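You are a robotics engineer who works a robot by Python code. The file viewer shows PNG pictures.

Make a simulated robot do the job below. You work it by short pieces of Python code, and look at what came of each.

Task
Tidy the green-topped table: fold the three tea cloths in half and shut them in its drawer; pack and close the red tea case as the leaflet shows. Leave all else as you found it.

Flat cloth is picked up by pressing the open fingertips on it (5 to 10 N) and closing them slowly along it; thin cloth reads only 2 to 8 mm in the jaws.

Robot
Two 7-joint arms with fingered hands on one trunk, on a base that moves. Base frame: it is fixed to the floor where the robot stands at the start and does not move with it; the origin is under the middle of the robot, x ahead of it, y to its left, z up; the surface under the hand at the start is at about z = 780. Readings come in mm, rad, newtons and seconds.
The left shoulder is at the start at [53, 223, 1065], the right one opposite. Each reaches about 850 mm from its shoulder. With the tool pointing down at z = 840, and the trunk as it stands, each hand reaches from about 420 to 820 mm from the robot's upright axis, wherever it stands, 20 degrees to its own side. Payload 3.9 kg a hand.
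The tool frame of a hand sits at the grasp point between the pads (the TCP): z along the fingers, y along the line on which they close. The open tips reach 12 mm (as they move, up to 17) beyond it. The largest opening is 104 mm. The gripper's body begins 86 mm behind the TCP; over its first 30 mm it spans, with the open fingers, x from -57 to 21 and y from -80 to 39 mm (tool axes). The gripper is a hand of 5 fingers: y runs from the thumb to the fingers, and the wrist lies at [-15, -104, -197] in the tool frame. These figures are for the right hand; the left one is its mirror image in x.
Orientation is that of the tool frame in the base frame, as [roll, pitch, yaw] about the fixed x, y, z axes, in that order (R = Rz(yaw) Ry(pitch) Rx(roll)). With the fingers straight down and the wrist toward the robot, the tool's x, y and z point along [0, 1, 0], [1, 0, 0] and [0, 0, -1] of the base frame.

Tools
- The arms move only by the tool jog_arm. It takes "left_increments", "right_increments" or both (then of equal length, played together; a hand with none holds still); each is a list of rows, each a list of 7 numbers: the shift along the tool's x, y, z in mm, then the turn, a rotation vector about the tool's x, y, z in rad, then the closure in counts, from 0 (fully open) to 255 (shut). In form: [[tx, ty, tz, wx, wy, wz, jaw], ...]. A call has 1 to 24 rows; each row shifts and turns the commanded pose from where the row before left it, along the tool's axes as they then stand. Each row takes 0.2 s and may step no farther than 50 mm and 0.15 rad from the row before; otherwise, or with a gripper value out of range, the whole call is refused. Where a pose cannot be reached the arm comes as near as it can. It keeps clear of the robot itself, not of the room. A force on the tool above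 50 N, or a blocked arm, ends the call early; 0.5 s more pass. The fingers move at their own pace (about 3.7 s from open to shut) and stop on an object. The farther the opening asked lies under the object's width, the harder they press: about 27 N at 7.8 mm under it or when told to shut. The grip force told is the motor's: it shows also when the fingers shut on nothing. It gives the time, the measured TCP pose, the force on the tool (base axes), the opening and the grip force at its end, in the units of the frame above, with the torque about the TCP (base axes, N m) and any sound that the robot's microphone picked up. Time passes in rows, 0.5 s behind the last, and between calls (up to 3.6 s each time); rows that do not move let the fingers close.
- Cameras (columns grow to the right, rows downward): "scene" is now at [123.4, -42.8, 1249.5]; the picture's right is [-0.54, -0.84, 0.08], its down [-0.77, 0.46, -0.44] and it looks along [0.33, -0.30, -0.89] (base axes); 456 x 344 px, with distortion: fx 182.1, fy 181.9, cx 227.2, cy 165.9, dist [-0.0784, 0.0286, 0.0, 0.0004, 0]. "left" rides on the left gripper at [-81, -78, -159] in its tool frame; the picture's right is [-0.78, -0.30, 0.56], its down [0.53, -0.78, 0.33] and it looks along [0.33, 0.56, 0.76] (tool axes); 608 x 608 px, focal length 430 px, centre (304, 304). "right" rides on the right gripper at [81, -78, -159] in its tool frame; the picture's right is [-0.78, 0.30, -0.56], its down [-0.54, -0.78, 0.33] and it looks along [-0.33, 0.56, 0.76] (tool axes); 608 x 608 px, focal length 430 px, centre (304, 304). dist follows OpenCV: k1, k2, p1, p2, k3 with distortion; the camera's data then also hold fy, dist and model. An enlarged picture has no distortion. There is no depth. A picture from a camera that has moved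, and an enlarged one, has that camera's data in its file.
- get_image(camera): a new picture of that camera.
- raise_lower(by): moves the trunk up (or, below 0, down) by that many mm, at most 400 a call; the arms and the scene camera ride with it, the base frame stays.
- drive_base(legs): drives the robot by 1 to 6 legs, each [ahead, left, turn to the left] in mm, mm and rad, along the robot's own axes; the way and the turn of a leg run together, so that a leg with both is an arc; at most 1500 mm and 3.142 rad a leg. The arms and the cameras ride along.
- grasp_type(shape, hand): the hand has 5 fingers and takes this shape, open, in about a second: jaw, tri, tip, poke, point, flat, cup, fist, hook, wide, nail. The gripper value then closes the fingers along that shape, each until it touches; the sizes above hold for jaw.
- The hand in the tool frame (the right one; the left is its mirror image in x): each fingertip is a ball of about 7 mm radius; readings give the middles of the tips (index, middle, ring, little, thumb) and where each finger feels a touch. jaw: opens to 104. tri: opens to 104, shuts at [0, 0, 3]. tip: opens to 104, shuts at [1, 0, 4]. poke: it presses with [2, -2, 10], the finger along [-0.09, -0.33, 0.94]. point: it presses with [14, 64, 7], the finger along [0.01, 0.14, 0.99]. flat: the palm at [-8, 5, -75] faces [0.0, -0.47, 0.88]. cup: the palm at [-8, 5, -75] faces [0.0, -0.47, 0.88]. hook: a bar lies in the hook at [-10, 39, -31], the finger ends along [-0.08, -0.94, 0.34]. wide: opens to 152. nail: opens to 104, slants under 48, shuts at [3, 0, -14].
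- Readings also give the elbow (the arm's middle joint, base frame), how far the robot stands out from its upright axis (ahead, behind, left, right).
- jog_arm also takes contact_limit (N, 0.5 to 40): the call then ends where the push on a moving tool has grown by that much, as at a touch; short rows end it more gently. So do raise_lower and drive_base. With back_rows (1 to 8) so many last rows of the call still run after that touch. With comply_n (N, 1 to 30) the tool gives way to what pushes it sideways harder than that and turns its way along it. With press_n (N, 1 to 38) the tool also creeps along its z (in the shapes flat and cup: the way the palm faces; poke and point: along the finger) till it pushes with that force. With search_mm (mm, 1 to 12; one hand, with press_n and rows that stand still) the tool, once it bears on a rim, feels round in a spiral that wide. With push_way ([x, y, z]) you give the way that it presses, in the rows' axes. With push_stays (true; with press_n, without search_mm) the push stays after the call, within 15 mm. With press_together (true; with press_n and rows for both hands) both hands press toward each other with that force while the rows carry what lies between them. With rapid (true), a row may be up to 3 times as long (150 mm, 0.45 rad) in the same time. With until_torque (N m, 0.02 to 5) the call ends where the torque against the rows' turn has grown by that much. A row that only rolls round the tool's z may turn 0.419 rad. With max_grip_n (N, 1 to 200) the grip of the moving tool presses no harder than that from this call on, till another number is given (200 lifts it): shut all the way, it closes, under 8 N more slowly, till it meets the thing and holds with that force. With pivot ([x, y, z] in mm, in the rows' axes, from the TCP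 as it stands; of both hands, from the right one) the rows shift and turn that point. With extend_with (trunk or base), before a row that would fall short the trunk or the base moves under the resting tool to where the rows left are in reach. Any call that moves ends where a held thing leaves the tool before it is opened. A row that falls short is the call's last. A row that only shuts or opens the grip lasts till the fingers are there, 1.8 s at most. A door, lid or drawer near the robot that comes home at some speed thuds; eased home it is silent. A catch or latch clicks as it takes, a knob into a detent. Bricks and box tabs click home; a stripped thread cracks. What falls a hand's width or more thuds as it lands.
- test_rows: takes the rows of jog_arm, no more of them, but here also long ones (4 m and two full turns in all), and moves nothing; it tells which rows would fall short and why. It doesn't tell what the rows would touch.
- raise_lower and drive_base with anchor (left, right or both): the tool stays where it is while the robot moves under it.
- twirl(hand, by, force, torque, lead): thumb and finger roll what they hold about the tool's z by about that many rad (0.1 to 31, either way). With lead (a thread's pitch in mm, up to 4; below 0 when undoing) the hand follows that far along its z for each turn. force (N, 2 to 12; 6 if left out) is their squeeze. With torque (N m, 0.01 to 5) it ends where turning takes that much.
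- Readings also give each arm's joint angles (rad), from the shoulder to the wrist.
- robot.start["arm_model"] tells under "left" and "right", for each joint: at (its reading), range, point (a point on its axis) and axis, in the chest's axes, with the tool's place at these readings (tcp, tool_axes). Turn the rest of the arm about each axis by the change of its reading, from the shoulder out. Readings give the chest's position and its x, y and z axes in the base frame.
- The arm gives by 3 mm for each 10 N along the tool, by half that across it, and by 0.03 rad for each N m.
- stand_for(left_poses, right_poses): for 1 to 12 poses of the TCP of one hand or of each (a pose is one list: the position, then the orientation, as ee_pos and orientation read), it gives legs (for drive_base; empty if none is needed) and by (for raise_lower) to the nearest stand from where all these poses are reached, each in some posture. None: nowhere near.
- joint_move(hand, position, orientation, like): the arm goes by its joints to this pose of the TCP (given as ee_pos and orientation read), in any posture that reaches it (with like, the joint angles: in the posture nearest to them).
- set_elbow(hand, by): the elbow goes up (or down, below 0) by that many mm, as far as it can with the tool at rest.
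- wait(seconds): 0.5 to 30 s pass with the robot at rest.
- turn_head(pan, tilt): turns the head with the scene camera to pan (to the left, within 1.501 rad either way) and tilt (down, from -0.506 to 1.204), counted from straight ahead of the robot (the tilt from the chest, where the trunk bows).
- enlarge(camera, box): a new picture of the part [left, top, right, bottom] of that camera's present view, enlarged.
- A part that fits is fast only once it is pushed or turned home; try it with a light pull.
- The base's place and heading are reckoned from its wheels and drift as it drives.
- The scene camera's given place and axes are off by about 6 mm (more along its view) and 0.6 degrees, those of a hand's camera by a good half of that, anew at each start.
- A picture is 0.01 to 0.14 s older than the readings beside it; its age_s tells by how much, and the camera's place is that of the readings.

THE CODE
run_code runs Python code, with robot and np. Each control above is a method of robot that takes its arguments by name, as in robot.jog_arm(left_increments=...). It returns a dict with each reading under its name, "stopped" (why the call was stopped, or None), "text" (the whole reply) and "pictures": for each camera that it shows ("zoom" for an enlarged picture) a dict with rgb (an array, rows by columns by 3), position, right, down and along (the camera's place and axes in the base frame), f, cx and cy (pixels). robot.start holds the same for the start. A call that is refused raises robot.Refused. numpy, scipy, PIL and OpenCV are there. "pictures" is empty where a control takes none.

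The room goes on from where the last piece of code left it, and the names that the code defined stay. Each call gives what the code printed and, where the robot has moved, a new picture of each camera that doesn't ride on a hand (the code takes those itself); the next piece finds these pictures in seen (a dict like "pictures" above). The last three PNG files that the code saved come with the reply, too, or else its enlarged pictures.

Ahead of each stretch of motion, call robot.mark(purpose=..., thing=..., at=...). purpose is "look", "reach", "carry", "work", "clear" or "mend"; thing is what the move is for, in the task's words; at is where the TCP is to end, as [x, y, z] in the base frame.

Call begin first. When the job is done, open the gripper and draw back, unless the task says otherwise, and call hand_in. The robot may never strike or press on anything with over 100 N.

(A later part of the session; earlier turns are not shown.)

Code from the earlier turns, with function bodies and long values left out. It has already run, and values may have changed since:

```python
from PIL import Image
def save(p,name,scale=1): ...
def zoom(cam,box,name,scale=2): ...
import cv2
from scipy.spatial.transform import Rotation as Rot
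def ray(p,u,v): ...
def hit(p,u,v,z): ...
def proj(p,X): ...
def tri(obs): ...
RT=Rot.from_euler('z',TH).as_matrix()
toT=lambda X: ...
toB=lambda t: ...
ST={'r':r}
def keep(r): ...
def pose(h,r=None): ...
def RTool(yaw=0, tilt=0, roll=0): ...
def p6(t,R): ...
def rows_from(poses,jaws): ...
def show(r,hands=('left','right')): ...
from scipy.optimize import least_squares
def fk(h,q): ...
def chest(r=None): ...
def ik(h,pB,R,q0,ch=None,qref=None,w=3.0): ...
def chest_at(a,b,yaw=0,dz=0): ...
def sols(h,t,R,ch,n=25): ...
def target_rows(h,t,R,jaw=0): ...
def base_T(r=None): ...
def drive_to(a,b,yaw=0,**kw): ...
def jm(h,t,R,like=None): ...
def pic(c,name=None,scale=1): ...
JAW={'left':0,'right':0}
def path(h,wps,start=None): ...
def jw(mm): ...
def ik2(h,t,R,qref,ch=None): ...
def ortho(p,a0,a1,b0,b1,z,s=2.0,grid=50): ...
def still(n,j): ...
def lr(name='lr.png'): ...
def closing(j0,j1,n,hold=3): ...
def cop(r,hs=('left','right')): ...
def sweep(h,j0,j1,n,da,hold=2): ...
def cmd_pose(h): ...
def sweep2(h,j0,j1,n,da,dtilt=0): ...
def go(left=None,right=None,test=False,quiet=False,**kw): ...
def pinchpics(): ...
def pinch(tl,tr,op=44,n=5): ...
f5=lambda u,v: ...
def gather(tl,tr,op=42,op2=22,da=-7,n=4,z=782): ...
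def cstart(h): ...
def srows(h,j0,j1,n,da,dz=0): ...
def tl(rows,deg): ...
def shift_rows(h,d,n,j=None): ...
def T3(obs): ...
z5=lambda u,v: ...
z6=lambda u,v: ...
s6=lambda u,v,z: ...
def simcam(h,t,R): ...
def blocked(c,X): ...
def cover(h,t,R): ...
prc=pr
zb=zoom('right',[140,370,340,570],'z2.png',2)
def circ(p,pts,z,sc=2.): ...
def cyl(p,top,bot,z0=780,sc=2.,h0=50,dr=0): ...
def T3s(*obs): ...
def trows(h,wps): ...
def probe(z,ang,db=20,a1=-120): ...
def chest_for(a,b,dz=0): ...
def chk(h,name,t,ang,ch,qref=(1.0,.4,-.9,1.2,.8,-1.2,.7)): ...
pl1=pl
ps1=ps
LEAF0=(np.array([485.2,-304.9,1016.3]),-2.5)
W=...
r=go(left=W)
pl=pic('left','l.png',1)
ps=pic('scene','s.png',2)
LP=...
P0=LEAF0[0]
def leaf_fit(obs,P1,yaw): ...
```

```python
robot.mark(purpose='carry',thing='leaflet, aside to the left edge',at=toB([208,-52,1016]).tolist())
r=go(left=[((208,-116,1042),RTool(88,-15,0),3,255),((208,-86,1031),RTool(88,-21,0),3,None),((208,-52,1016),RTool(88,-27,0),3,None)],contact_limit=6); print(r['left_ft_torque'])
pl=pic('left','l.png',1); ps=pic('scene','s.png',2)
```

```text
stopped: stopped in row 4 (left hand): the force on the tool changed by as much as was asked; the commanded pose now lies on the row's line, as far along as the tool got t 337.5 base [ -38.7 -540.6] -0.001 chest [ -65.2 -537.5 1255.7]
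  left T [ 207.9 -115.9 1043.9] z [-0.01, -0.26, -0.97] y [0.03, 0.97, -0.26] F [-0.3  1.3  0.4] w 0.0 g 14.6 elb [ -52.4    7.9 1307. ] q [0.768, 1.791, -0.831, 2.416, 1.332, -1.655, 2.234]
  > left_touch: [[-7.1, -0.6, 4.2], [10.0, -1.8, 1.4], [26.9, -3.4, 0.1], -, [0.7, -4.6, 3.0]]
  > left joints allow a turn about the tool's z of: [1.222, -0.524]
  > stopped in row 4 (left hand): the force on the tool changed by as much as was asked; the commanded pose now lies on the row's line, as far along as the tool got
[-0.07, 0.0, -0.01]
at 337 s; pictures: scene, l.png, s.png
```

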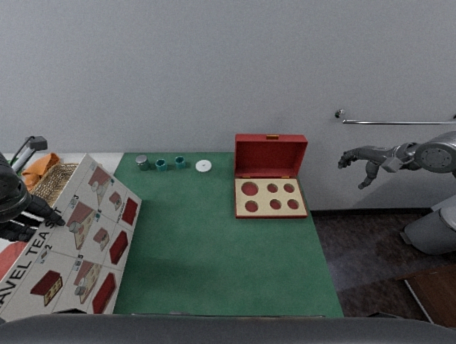

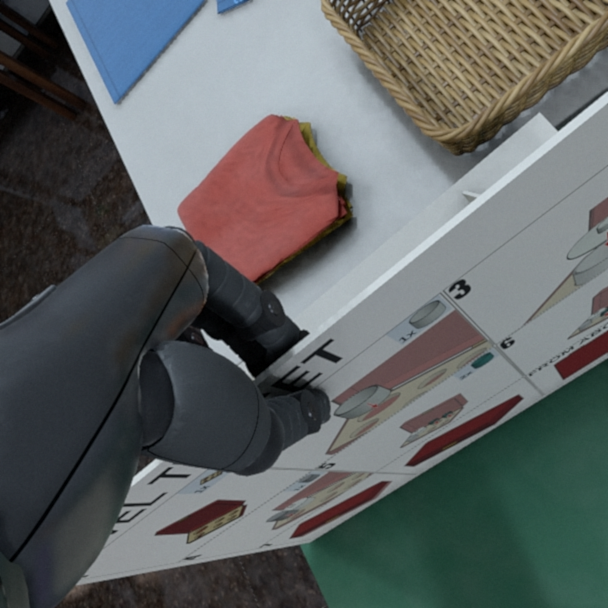

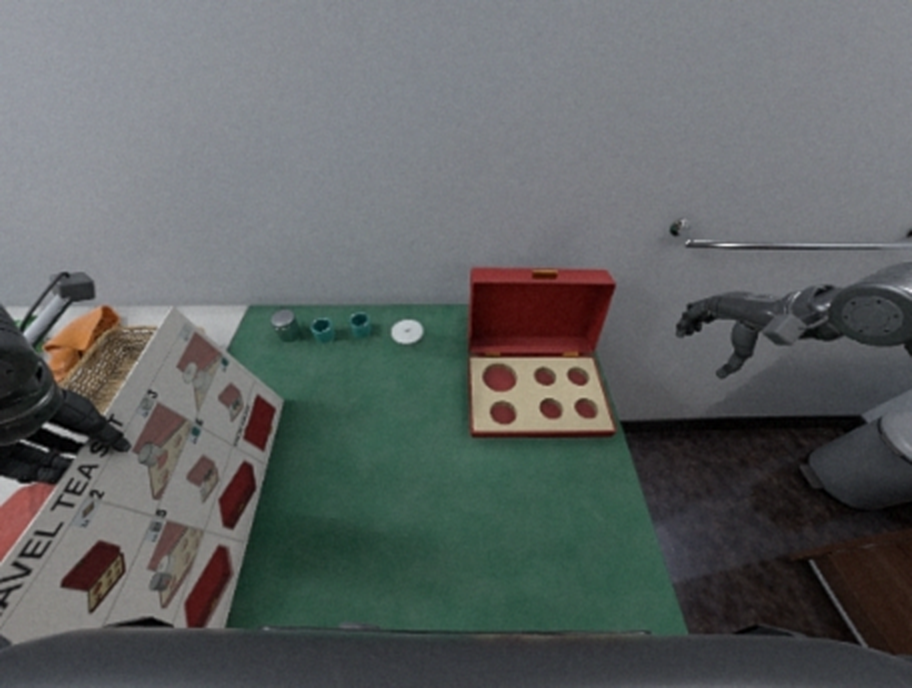

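```python
r=go(left=[((208,-82,1033),RTool(88,-21,0),3,255),((208,-48,1017),RTool(88,-27,0),3,None)]); print(r['left_ft_torque'])
pl=pic('left','l.png',1); ps=pic('scene','s.png',2)
x=leaf_fit([(pl,'c3',443,293)],toT(pose('left')[0]),90.5) if False else None
```

```text
stopped: None t 339.1 base [ -38.7 -540.6] -0.001 chest [ -65.6 -537.7 1255.8]
  left T [ 208.   -48.1 1016.5] z [-0.01, -0.46, -0.89] y [0.03, 0.89, -0.46] F [-0.4 -0.1  0.8] w 0.0 g 15.7 elb [ -88.8   -3.6 1337.9] q [0.777, 1.95, -1.051, 2.122, 1.508, -1.269, 1.822]
  > left_touch: [[-6.5, -1.5, 4.0], [10.3, -1.4, 2.2], [26.2, -4.0, -0.3], -, [0.2, -4.6, 3.0]]
  > left joints allow a turn about the tool's z of: [4.189, -1.047]
[-0.04, -0.05, 0.0]
at 339 s; pictures: scene, l.png, s.png
```

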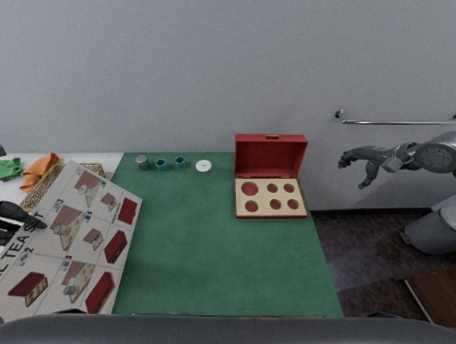

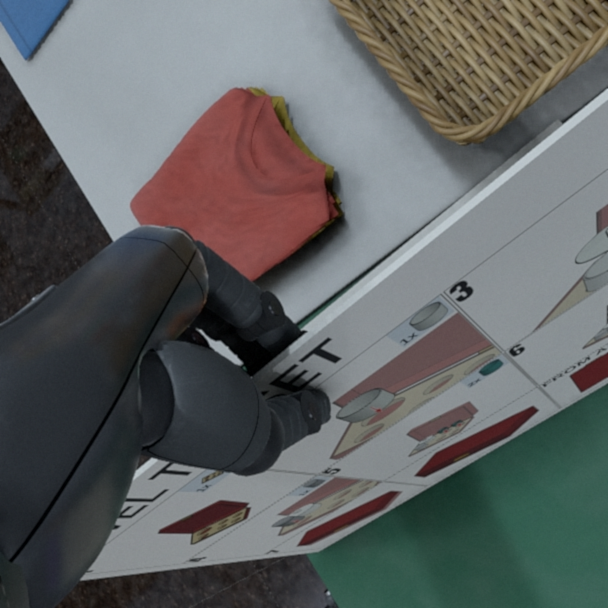

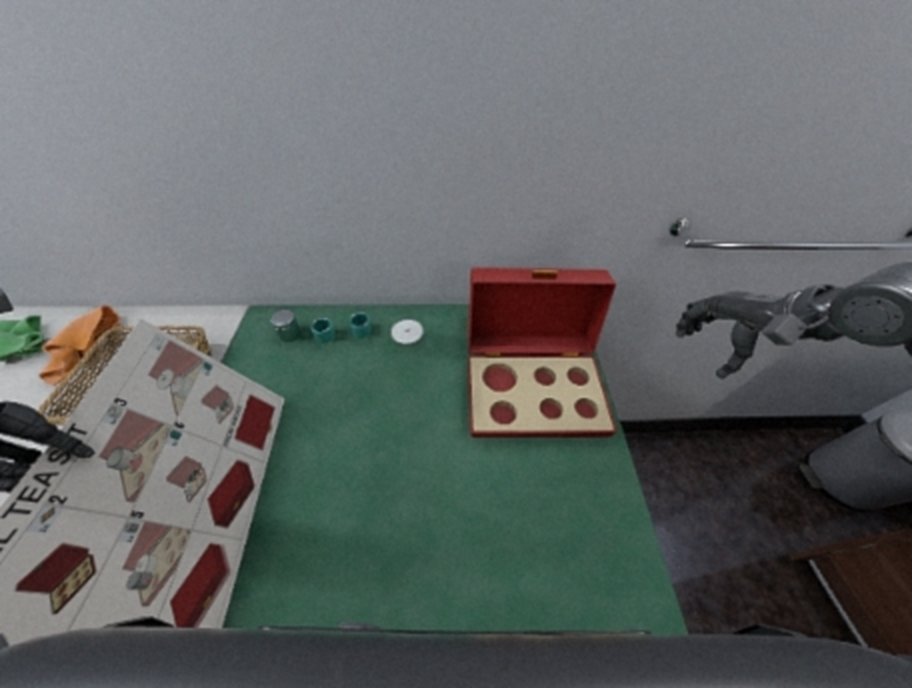

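```python
LEAF1=(toT(pose('left')[0]).copy(),88,-27)
robot.mark(purpose='clear',thing='leaflet',at=toB([208,-27,1058]).tolist())
r=keep(robot.jog_arm(left_increments=still(1,jw(32)))); JAW['left']=jw(32)
robot.mark(purpose='reach',thing='lid of the red tea case',at=toB([585,-636,1045]).tolist())
W=[((208,-28,1058),RTool(88,-26,0),2,None),((225,-60,1098),RTool(80,-22,0),2,None),((400,-330,1105),RTool(35,-8,0),9,jw(80)),((585,-636,1045),RTool(-8,2,0),10,None)]
go(left=W,test=True)
r=go(left=W)
pl=pic('left','l.png',2); ps=pic('scene','s.png',2)
```

```text
every row is in reach
left_increments 23 40.0 0.091
stopped: None t 346.6 base [ -38.7 -540.6] -0.001 chest [ -62.9 -540.4 1256.5]
  left T [ 585.9 -636.3 1041.8] z [0.03, -0.01, -1.0] y [0.99, -0.14, 0.03] F [-0.3  0.3  0.2] w 78.5 g 0.0 elb [ 301.2 -356.4 1236. ] q [1.506, -0.063, -1.515, 0.951, 0.932, -1.164, 0.988]
  > left joints allow a turn about the tool's z of: [1.047, -0.698]
at 347 s; pictures: scene, l.png, s.png
```

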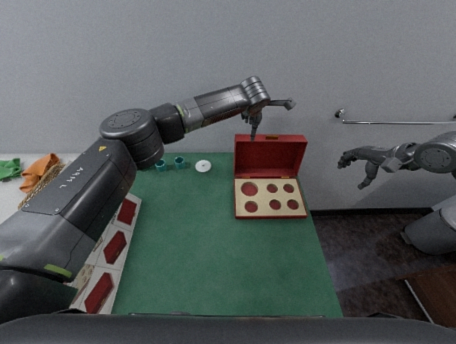

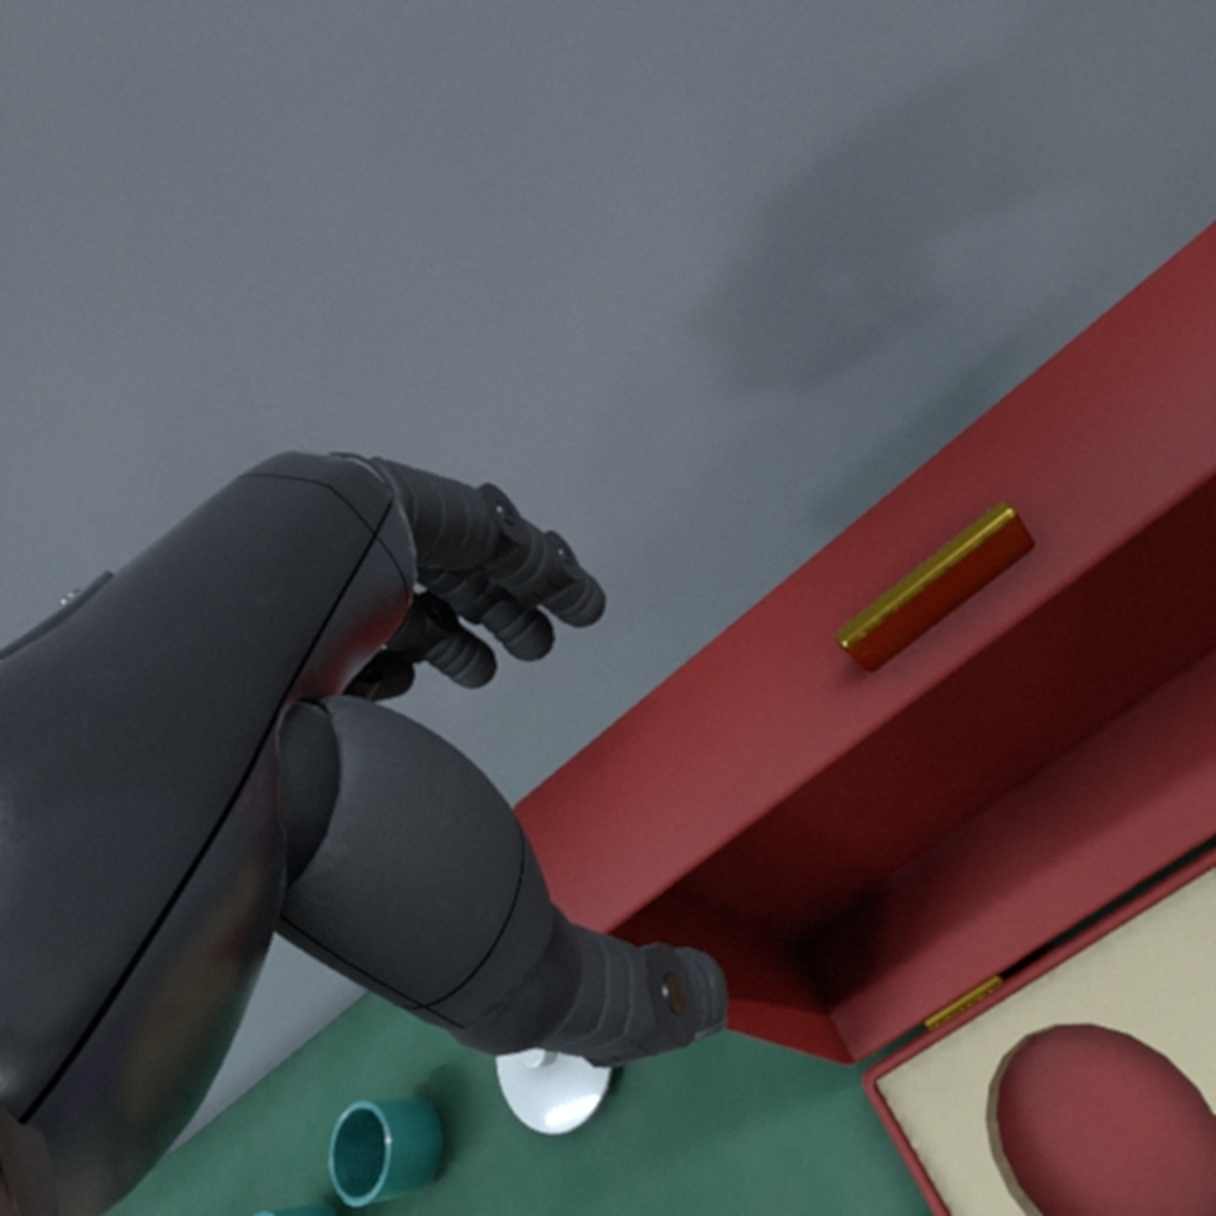

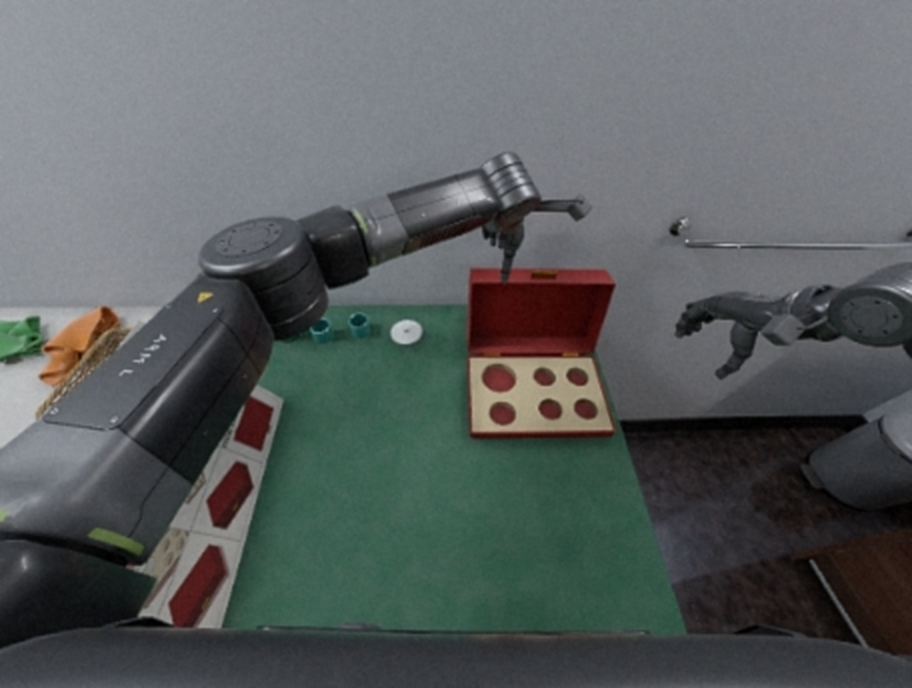

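```python
pl3=pl
print('tab top L',T3s((pl,843,643),(prc,750,268)),toT(hit(pl,843/2,643/2,1007)),'R',toT(hit(pl,1013/2,512/2,1007)))
print('tab base L',toT(hit(pl,868/2,671/2,990)))
print('rim edge',[toT(hit(pl,u/2,v/2,992)).round(1) for u,v in [(620,925),(900,712),(1200,478)]])
print('back edge',[toT(hit(pl,u/2,v/2,982)).round(1) for u,v in [(520,802),(860,520),(1200,235)]])
print('hinge',toT(hit(pl,928/2,1025/2,806)),toT(hit(pl,1000/2,981/2,806)),T3s((pl,928,1025),(prc,343,461)))
print('insert BL',toT(hit(pl,876/2,1081/2,801)))
print('pot hole',circ(pl,[(988,1110),(1000,1060),(1035,1030),(1080,1024),(1140,1045),(1190,1085),(1010,1180)],801))
```

```text
tab top L ([588.1, -693.0, 1015.1], [3.5, 3.5]) [ 593.8 -688.9 1007. ] R [ 593.2 -737.2 1007. ]
tab base L [ 592.2 -688.1  990. ]
rim edge [array([ 576.7, -594.4,  992. ]), array([ 577.5, -688.2,  992. ]), array([ 579.3, -771.3,  992. ])]
back edge [array([ 634.3, -573.4,  982. ]), array([ 634.5, -712.1,  982. ]), array([ 635.3, -821.3,  982. ])]
hinge [ 542.4 -605.   806. ] [ 542.  -639.2  806. ] ([539.7, -612.1, 817.0], [4.3, 4.3])
insert BL [ 536.  -572.3  801. ]
pot hole (array([ 486.3, -634.8,   36.4]), np.float64(0.6831314862450526))
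at 347 s; pictures: none, as the robot has not moved
```

```python
robot.mark(purpose='reach',thing='lid of the red tea case',at=toB([606,-636,972]).tolist())
r=go(left=[((604,-636,1008),RTool(-4,1,0),3,None),((606,-636,972),RTool(-3,0,0),3,None)])
r=keep(robot.jog_arm(left_increments=still(1,jw(40)),max_grip_n=8)); JAW['left']=jw(40); show(r,['left']); print(r['left_fingertips'])
pl=pic('left','l.png',2)
```

```text
stopped: None t 348.8 base [ -38.7 -540.6] -0.001 chest [ -62.7 -540.9 1255.5]
  left T [ 606.3 -635.5  972.4] z [-0.0, 0.0, -1.0] y [1.0, -0.05, -0.0] F [-0.   0.2  0.3] w 78.5 g 0.1 elb [ 289.4 -398.6 1206. ] q [1.414, -0.194, -1.571, 0.653, 0.929, -1.047, 0.97]
  > left joints allow a turn about the tool's z of: [0.873, -0.349]
stopped: None t 350.2 base [ -38.8 -540.7] -0.001 chest [ -63.2 -540.8 1255.5]
  left T [ 606.1 -635.5  972.3] z [0.0, 0.0, -1.0] y [1.0, -0.05, 0.0] F [-1.9  0.4  0.2] w 45.0 g 7.9 elb [ 289.2 -397.6 1205. ] q [1.414, -0.192, -1.573, 0.656, 0.925, -1.045, 0.976]
  > left_mean force: [-0.72, 0.51, 0.3]
  > left_touch: [[-5.9, 25.4, 2.8], [10.8, 24.0, 2.6], [27.1, 24.0, -1.0], [42.4, 25.1, -12.4], [0.3, -30.4, -19.4]]
  > right_mean force: [0.1, -0.35, 0.45]
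  > left joints allow a turn about the tool's z of: [0.873, -0.349]
[[-6.4, 30.1, 4.2], [11.8, 30.6, 3.9], [26.4, 28.8, 0.0], [42.4, 29.8, -11.7], [0.5, -28.0, 1.6]]
at 350 s; pictures: scene, l.png
```

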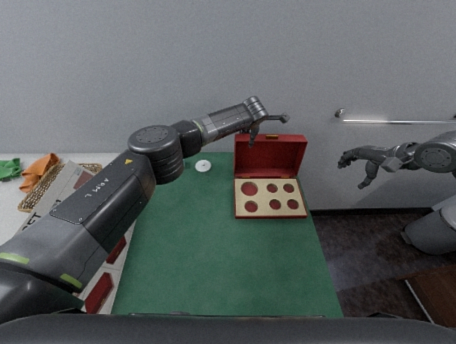

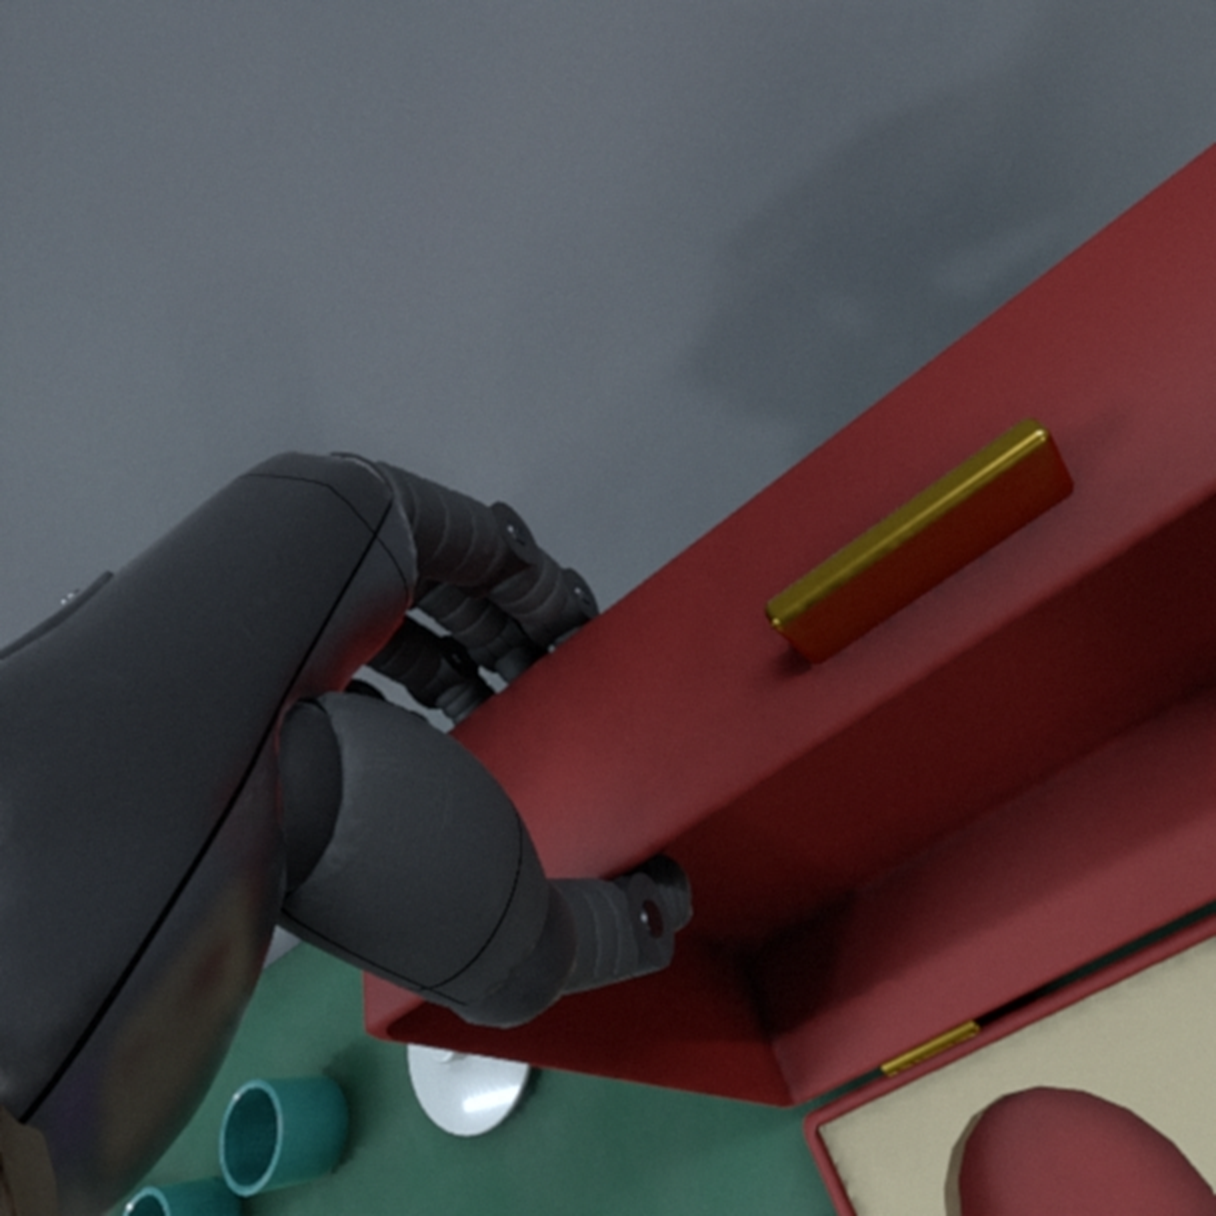

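```python
HG=np.array([544.,806.]); G0=toT(pose('left')[0]).copy()
def larc(phi,k=0.86):
    d=G0[[0,2]]-HG; c,s=np.cos(np.radians(phi)),np.sin(np.radians(phi))
    a,z=HG+np.array([c*d[0]-s*d[1],s*d[0]+c*d[1]])
    R=RT@Rot.from_euler('y',-k*phi,degrees=True).as_matrix()@RT.T@RTool(-3,0,0)
    return (a,G0[1],z),R
go(left=[larc(p)+(1,None) for p in np.arange(5,81,5)],test=True)
robot.mark(purpose='work',thing='lid of the red tea case, tipped forward to free the pot',at=toB(larc(80)[0]).tolist())
r=go(left=[larc(p)+(1,None) for p in np.arange(5,26,5)],contact_limit=10); print(r['left_ft_torque'])
pl=pic('left','l.png',1); ps=pic('scene','s.png',2)
```

```text
every row is in reach
left_increments 16 15.5 0.075
stopped: None t 353.6 base [ -38.7 -540.6] -0.001 chest [ -62.7 -540.7 1256.1]
  left T [ 531.  -636.   984.1] z [0.37, 0.0, -0.93] y [0.93, -0.05, 0.37] F [ 2.2  0.2 -0.5] w 45.5 g 8.1 elb [ 296.3 -322.7 1185. ] q [1.363, 0.04, -1.709, 1.429, 0.328, -1.328, 1.606]
  > left_touch: [[-7.5, 26.1, 4.0], [11.4, 24.4, 3.1], [27.2, 24.2, 0.5], [42.0, 24.5, -13.3], [0.1, -30.4, -18.3]]
  > left joints allow a turn about the tool's z of: [1.047, -1.222]
[-0.04, -0.28, -0.2]
at 354 s; pictures: scene, l.png, s.png
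```

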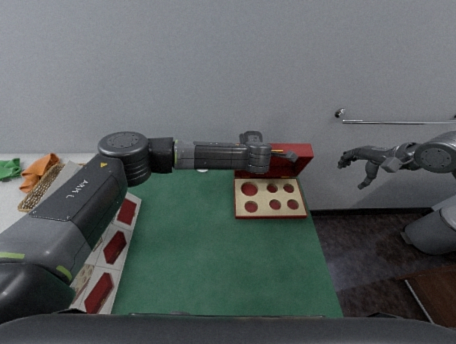

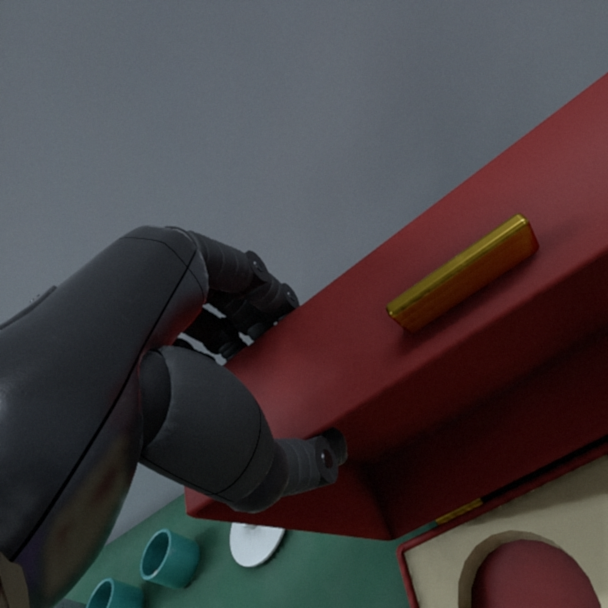

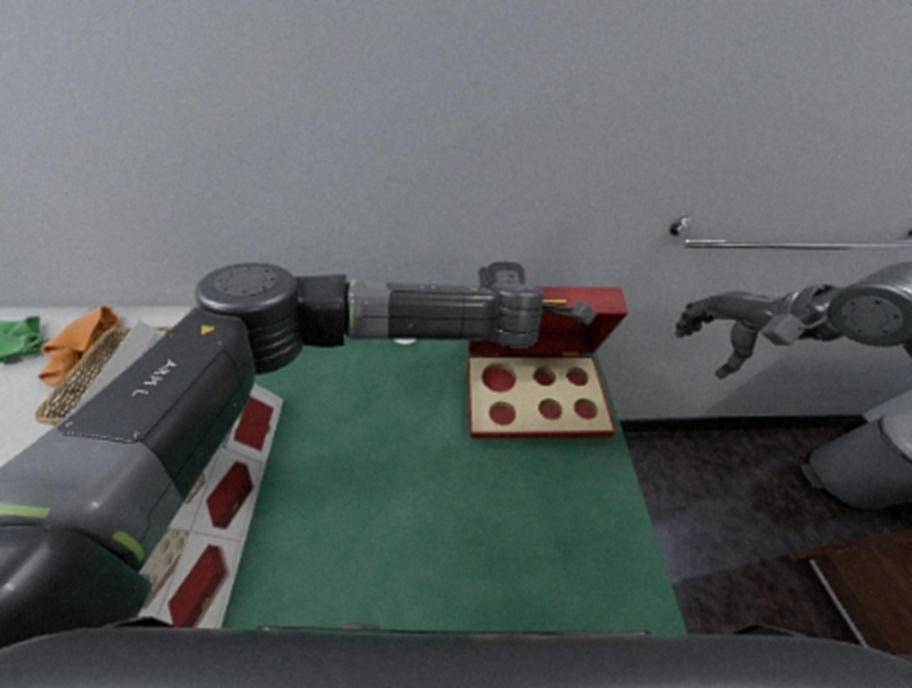

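```python
r=go(left=[larc(p)+(1,None) for p in np.arange(30,81,5)]); print(r['left_ft_torque'])
pl=pic('left','l.png',1); ps=pic('scene','s.png',2); z=zoom('scene',[200,130,330,230],'z1.png',2)
```

```text
stopped: None t 356.3 base [ -38.7 -540.6] -0.001 chest [ -64.  -541.4 1256.3]
  left T [ 389.7 -636.2  899.5] z [0.94, -0.0, -0.35] y [0.35, -0.06, 0.93] F [ 4.  -2.5  0.2] w 47.8 g 7.8 elb [ 201.9 -350.2 1022. ] q [0.796, -0.052, -2.035, 1.321, -0.944, -1.827, 1.943]
  > left_touch: [[-7.0, 26.3, 3.6], [11.5, 26.1, 4.2], [27.1, 24.9, 0.6], [41.9, 24.9, -13.2], [0.1, -31.3, -11.3]]
  > left joints allow a turn about the tool's z of: [2.443, -0.698]
[0.05, -0.4, -0.06]
at 356 s; pictures: scene, l.png, s.png, z1.png
```

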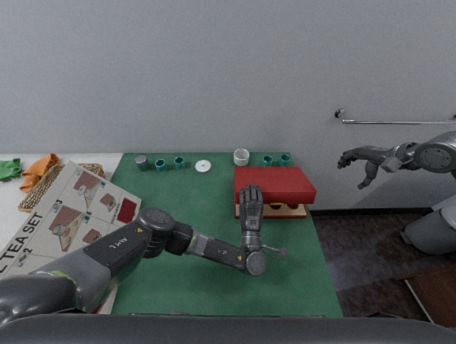

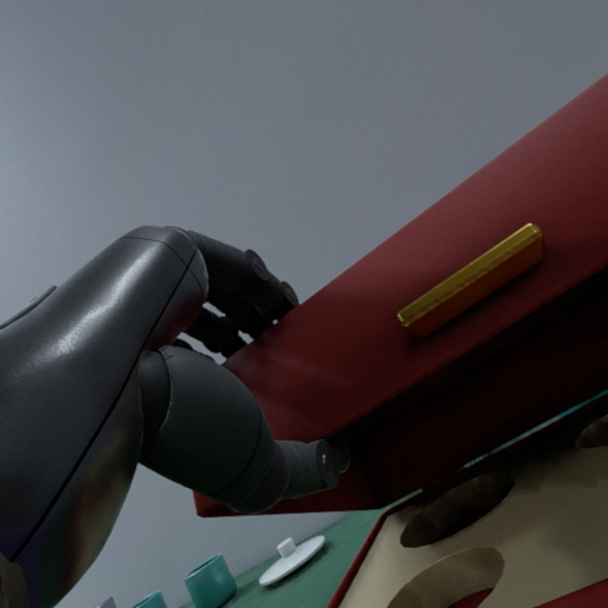

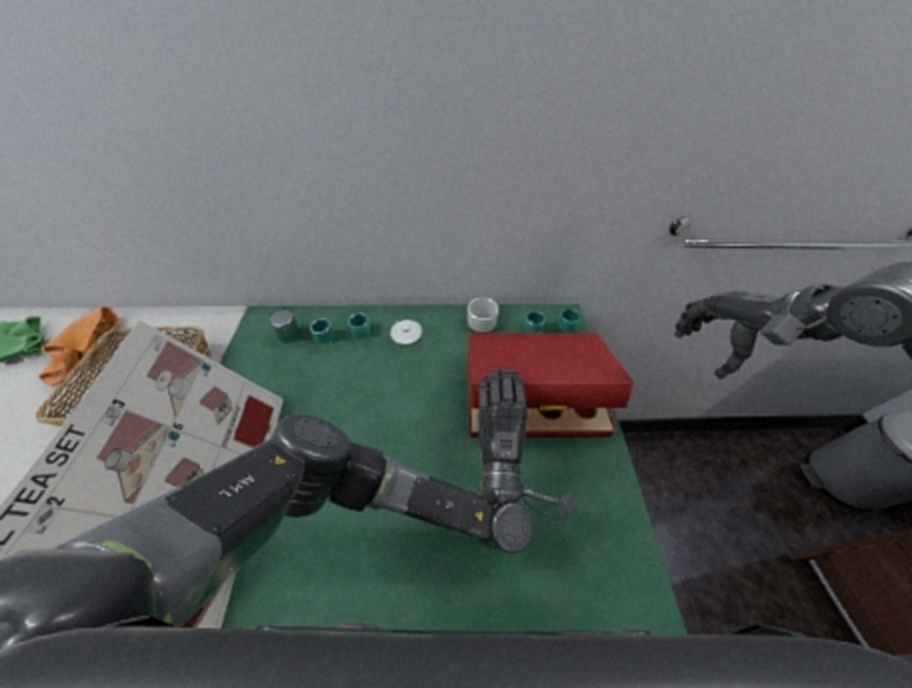

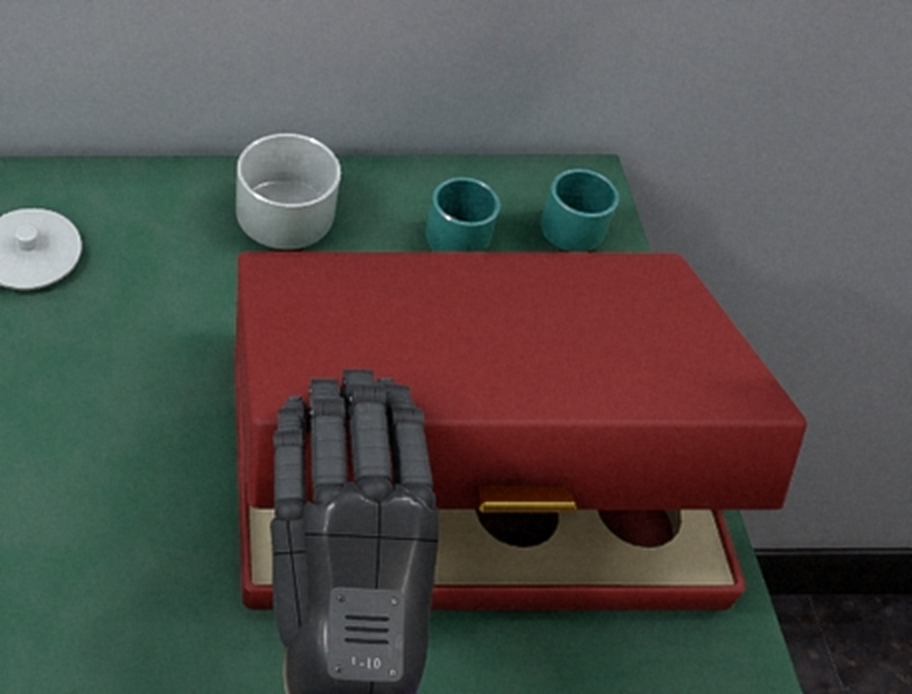

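```python
zg=z
print('pot',cyl(zg,[(237,170),(288,134),(341,172),(289,208)],[(288,248),(255,238),(320,238)],dr=1.5))
print('C',circ(zg,[(433,200),(465,178),(500,202),(467,225)],821))
print('D',circ(zg,[(550,191),(583,169),(618,193),(585,215)],821))
print('lid',circ(zg,[(83,248),(35,208),(28,289),(70,222),(66,276)],786))
robot.mark(purpose='reach',thing='cup behind the case',at=toB([650,-830,870]).tolist())
r=keep(robot.grasp_type(shape='tri',hand='right')); JAW['right']=0; show(r,['right']); print(r['right_fingertips'])
```

```text
pot (array([ 671. , -614.7,   37.9,   44.4]), np.float64(0.39))
C (array([ 641.9, -740.4,   23.6]), np.float64(0.2840143415061931))
D (array([ 650.7, -826.4,   23.8]), np.float64(0.49627292825657676))
lid (array([ 630.5, -424.1,   39.4]), np.float64(0.9879295354621931))
stopped: None t 357.2 base [ -38.7 -540.6] -0.001 chest [ -63.6 -541.3 1256.3]
  right T [ 381.4 -930.6 1028.8] z [0.0, 0.0, -1.0] y [0.95, 0.31, 0.0] F [ 0.3 -0.4  0.4] w 95.7 g 0.0 elb [    3.9 -1086.1  1226. ] q [0.339, 1.473, -0.363, 1.986, 1.377, -0.944, 0.161]
  > left_touch: [[-6.8, 27.1, 4.0], [10.3, 26.5, 4.2], [26.7, 24.3, 1.7], [42.3, 25.0, -12.6], [0.1, -31.3, -12.0]]
[[7.8, 58.6, 2.7], [-8.6, 58.9, 3.5], [-24.3, -6.5, -50.9], [-36.2, -8.4, -56.3], [0.1, -58.9, 2.1]]
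at 357 s; pictures: scene
```

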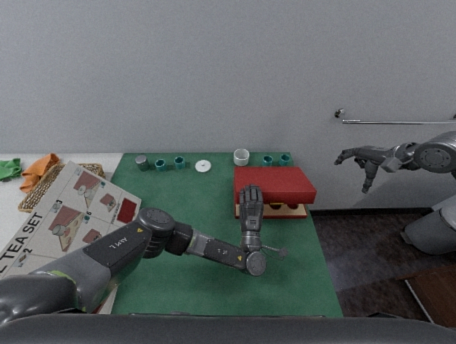

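```python
robot.mark(purpose='reach',thing='cup behind the case',at=toB([651,-826,817]).tolist())
W=[((545,-860,960),RTool(8,7,0),5,jw(72)),((643,-827,865),RTool(2,9,0),5,None)]
go(right=W+[((651,-826,817),RTool(2,9,0),3,None)],test=True)
r=go(right=W); print(r['right_fingertips'])
pr=pic('right','r.png',2)
```

```text
every row is in reach
right_increments 13 43.6 0.043
stopped: None t 360.9 base [ -38.7 -540.6] -0.001 chest [ -62.2 -540.  1256.3]
  right T [ 643.8 -827.2  864.9] z [0.15, 0.01, -0.99] y [0.99, 0.04, 0.15] F [-0.3 -0.4  0.7] w 70.5 g 0.0 elb [ 209.4 -888.7 1067. ] q [0.841, 0.436, -0.653, 0.935, 0.583, -0.759, 0.223]
  > left_touch: [[-6.9, 27.5, 3.8], [9.0, 27.6, 3.0], [27.6, 26.1, 1.5], -, [-0.4, -30.0, -12.3]]
  > right joints allow a turn about the tool's z of: [1.222, -0.698]
[[7.9, 43.2, 4.5], [-8.8, 42.9, 4.8], [-24.7, -6.8, -54.9], [-36.6, -7.8, -60.3], [0.1, -44.0, 3.2]]
at 361 s; pictures: scene, r.png
```

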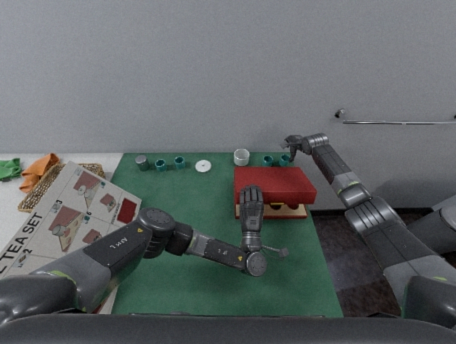

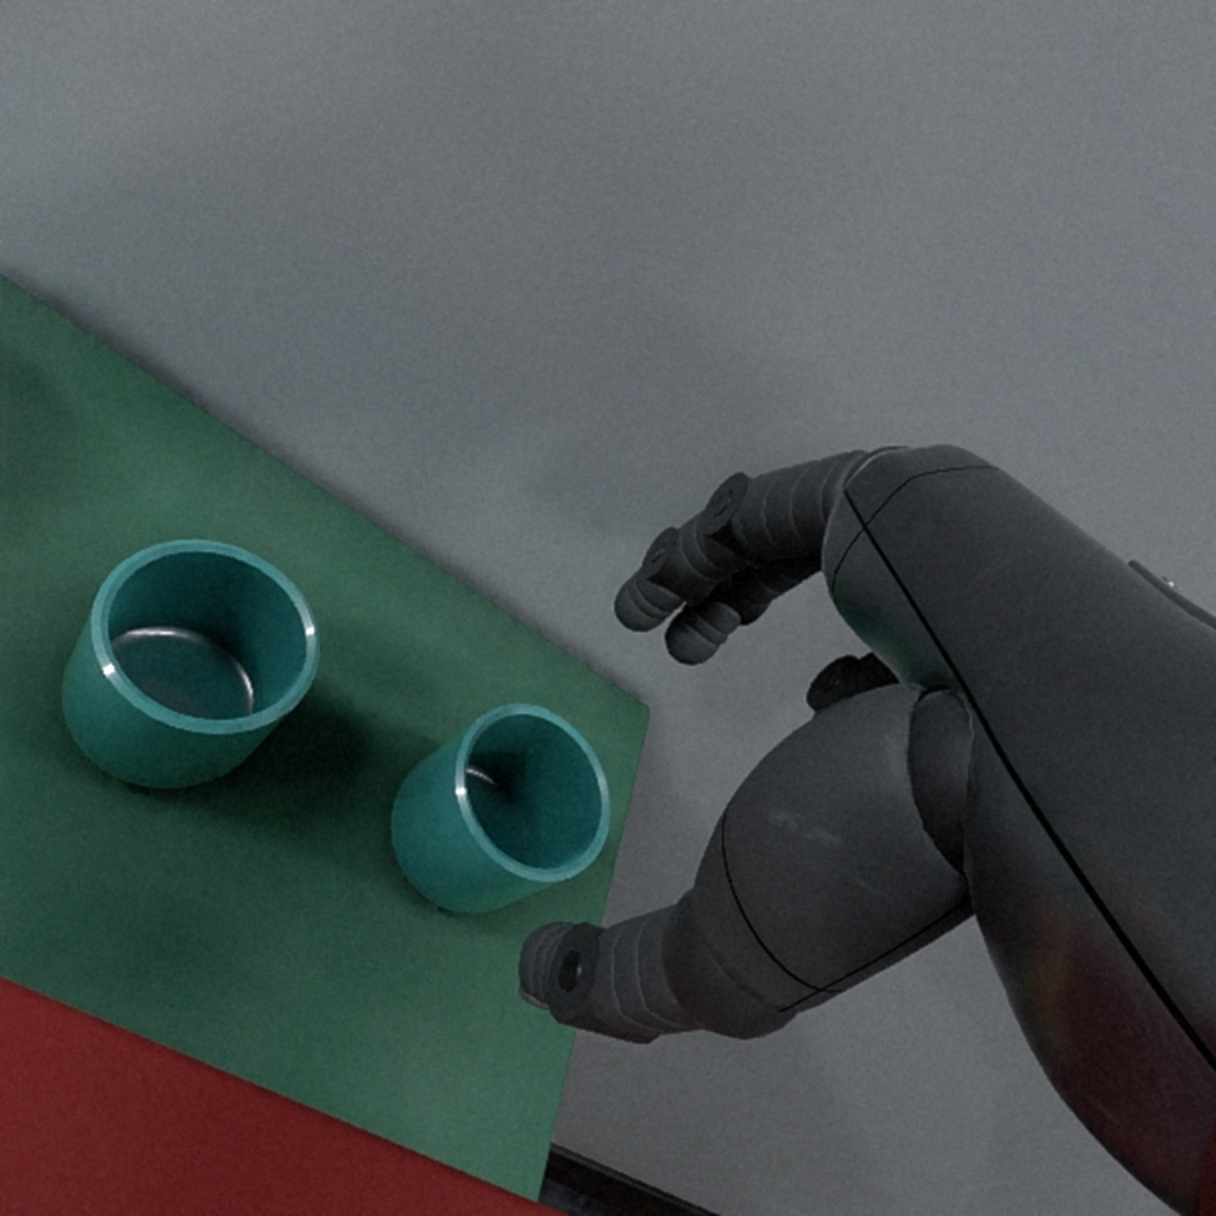

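```python
pr2=pr
print('D',cyl(pr,[(455,780),(523,704),(610,806),(545,883),(475,722),(580,735),(480,843),(596,857)],[(391,828),(410,880),(465,912),(500,906)],dr=1.5))
print('C',cyl(pr,[(91,627),(193,539),(321,646),(220,733),(120,566),(280,570),(125,698),(295,703)],[(63,700),(90,757),(160,787),(215,777)],dr=1.5))
def tipsview(h,p,name='t.png',r=None):
    r=r or ST['r']; P,R=pose(h,r); tips=np.array(r[h+'_fingertips'])
    s=p['rgb'].shape[0]; k=1216/s
    im=cv2.resize(p['rgb'],None,fx=k,fy=k,interpolation=cv2.INTER_CUBIC); im=np.clip(255*(im/255.)**0.7,0,255).astype('u1').copy()
    for t in tips[[0,1,4]]:
        X=P+R@t; u,v=proj(p,X)*k; d=np.linalg.norm(X-p['position']); rad=7*p['f']*k/d
        cv2.circle(im,(int(u*8),int(v*8)),int(rad*8),(255,255,0),1,cv2.LINE_AA,3); print(t,round(u,1),round(v,1),round(rad,1),round(d))
    Image.fromarray(im).save(name)
zt=zoom('right',[220,260,470,510],None,1) if False else robot.enlarge(camera='right',box=[220,260,470,510])['pictures']['zoom']
tipsview('right',zt)
```

```text
D (array([ 657.2, -834.6,   24.7,   40.9]), np.float64(1.01))
C (array([ 646.8, -744.8,   24.5,   42.4]), np.float64(0.39))
[ 7.9 43.2  4.5] 430.9 196.2 67.8 216
[-8.8 42.9  4.8] 550.2 283.9 65.9 222
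[  0.1 -44.    3.2] 201.9 1075.0 79.6 184
at 361 s; pictures: t.png
```

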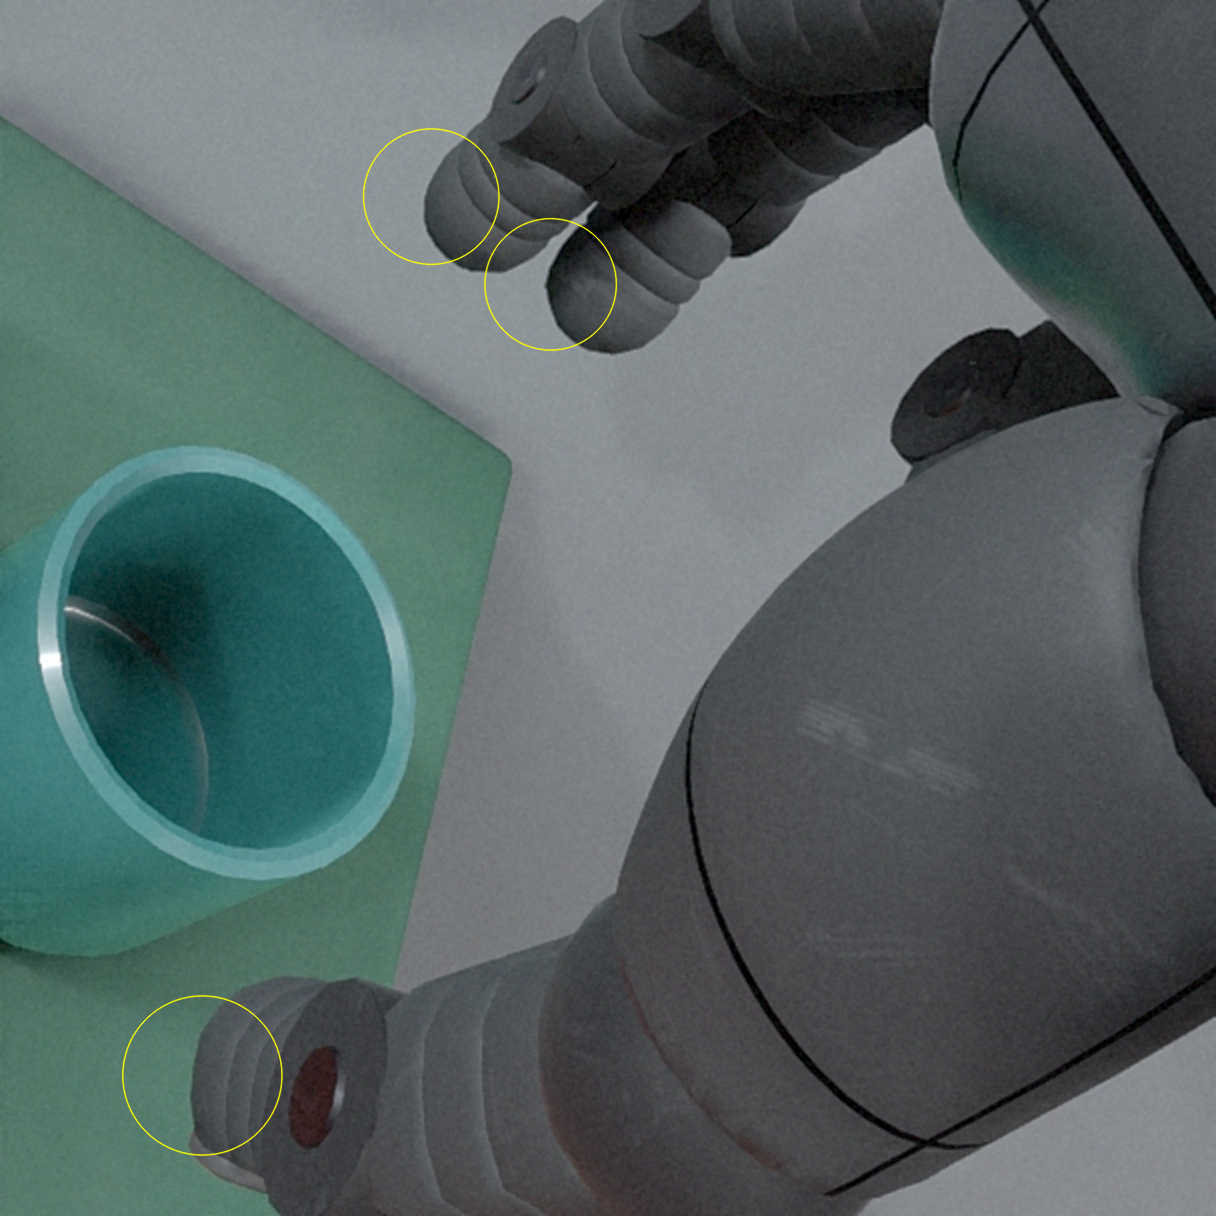

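```python
OFF={'right':np.array([-6.2,-0.6,0.,0,0,0]),'left':np.zeros(6)}
def fix(p,h,off=None):
    o=OFF[h] if off is None else off
    A=np.array([p['right'],p['down'],p['along']],float); q=dict(p)
    q['position']=np.array(p['position'],float)+o[:3]@A
    A2=Rot.from_rotvec(o[3:]).as_matrix().T@A
    q['right'],q['down'],q['along']=A2
    return q
Dtop=[(455,780),(523,704),(610,806),(545,883),(475,722),(580,735),(480,843),(596,857)];Dbot=[(391,828),(410,880),(465,912),(500,906)]
Ctop=[(91,627),(193,539),(321,646),(220,733),(120,566),(280,570),(125,698),(295,703)];Cbot=[(63,700),(90,757),(160,787),(215,777)]
print('D',cyl(fix(pr2,'right'),Dtop,Dbot,dr=1.5)); print('C',cyl(fix(pr2,'right'),Ctop,Cbot,dr=1.5))
print('lid',circ(fix(zb,'right'),[(62,280),(245,111),(428,280),(245,445),(116,160),(375,160),(375,396)],786))
# left: use the picture over the lid, fingers open
rl=dict(ST['r']); 
save(pl3,'x.png',1)
print(pl1['position'])
def tips_on(p,h,P,R,tips,name,box):
    k=1216/(box[2]-box[0]); im=cv2.resize(p['rgb'][box[1]:box[3],box[0]:box[2]],None,fx=k,fy=k,interpolation=cv2.INTER_CUBIC); im=np.clip(255*(im/255.)**0.6,0,255).astype('u1').copy()
    for t in np.array(tips)[[0,1,2,4]]:
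        X=P+R@t; u,v=(proj(p,X)-box[:2])*k; d=np.linalg.norm(X-p['position']); rad=7*p['f']*k/d
        cv2.circle(im,(int(u*8),int(v*8)),int(rad*8),(255,255,0),1,cv2.LINE_AA,3); print(t,round(u,1),round(v,1),round(rad,1),round(d))
    Image.fromarray(im).save(name)
tips_on(pl1,'left',toB([494.3,-313.,1093.2]),RTool(-2,-20,0),[[-6.6,29.3,4.2],[11.0,29.0,4.5],[27.1,29.9,0.1],[41.7,31.8,-12.9],[0.1,-30.6,2.7]],'x.png',[170,270,400,500])
```

```text
D (array([ 654.4, -828.2,   24.3,   40.3]), np.float64(1.01))
C (array([ 644.1, -739.8,   24.1,   41.8]), np.float64(0.39))
lid (array([ 628.1, -423.5,   38.5]), np.float64(0.22949785775482212))
[ 619.9 -276.5 1269.1]
[-6.6 29.3  4.2] 717.0 292.0 76.2 209
[11.  29.   4.5] 574.8 392.6 73.8 216
[27.1 29.9  0.1] 417.1 458.1 72.2 221
[  0.1 -30.6   2.7] 871.3 951.5 85.3 187
at 361 s; pictures: x.png
```

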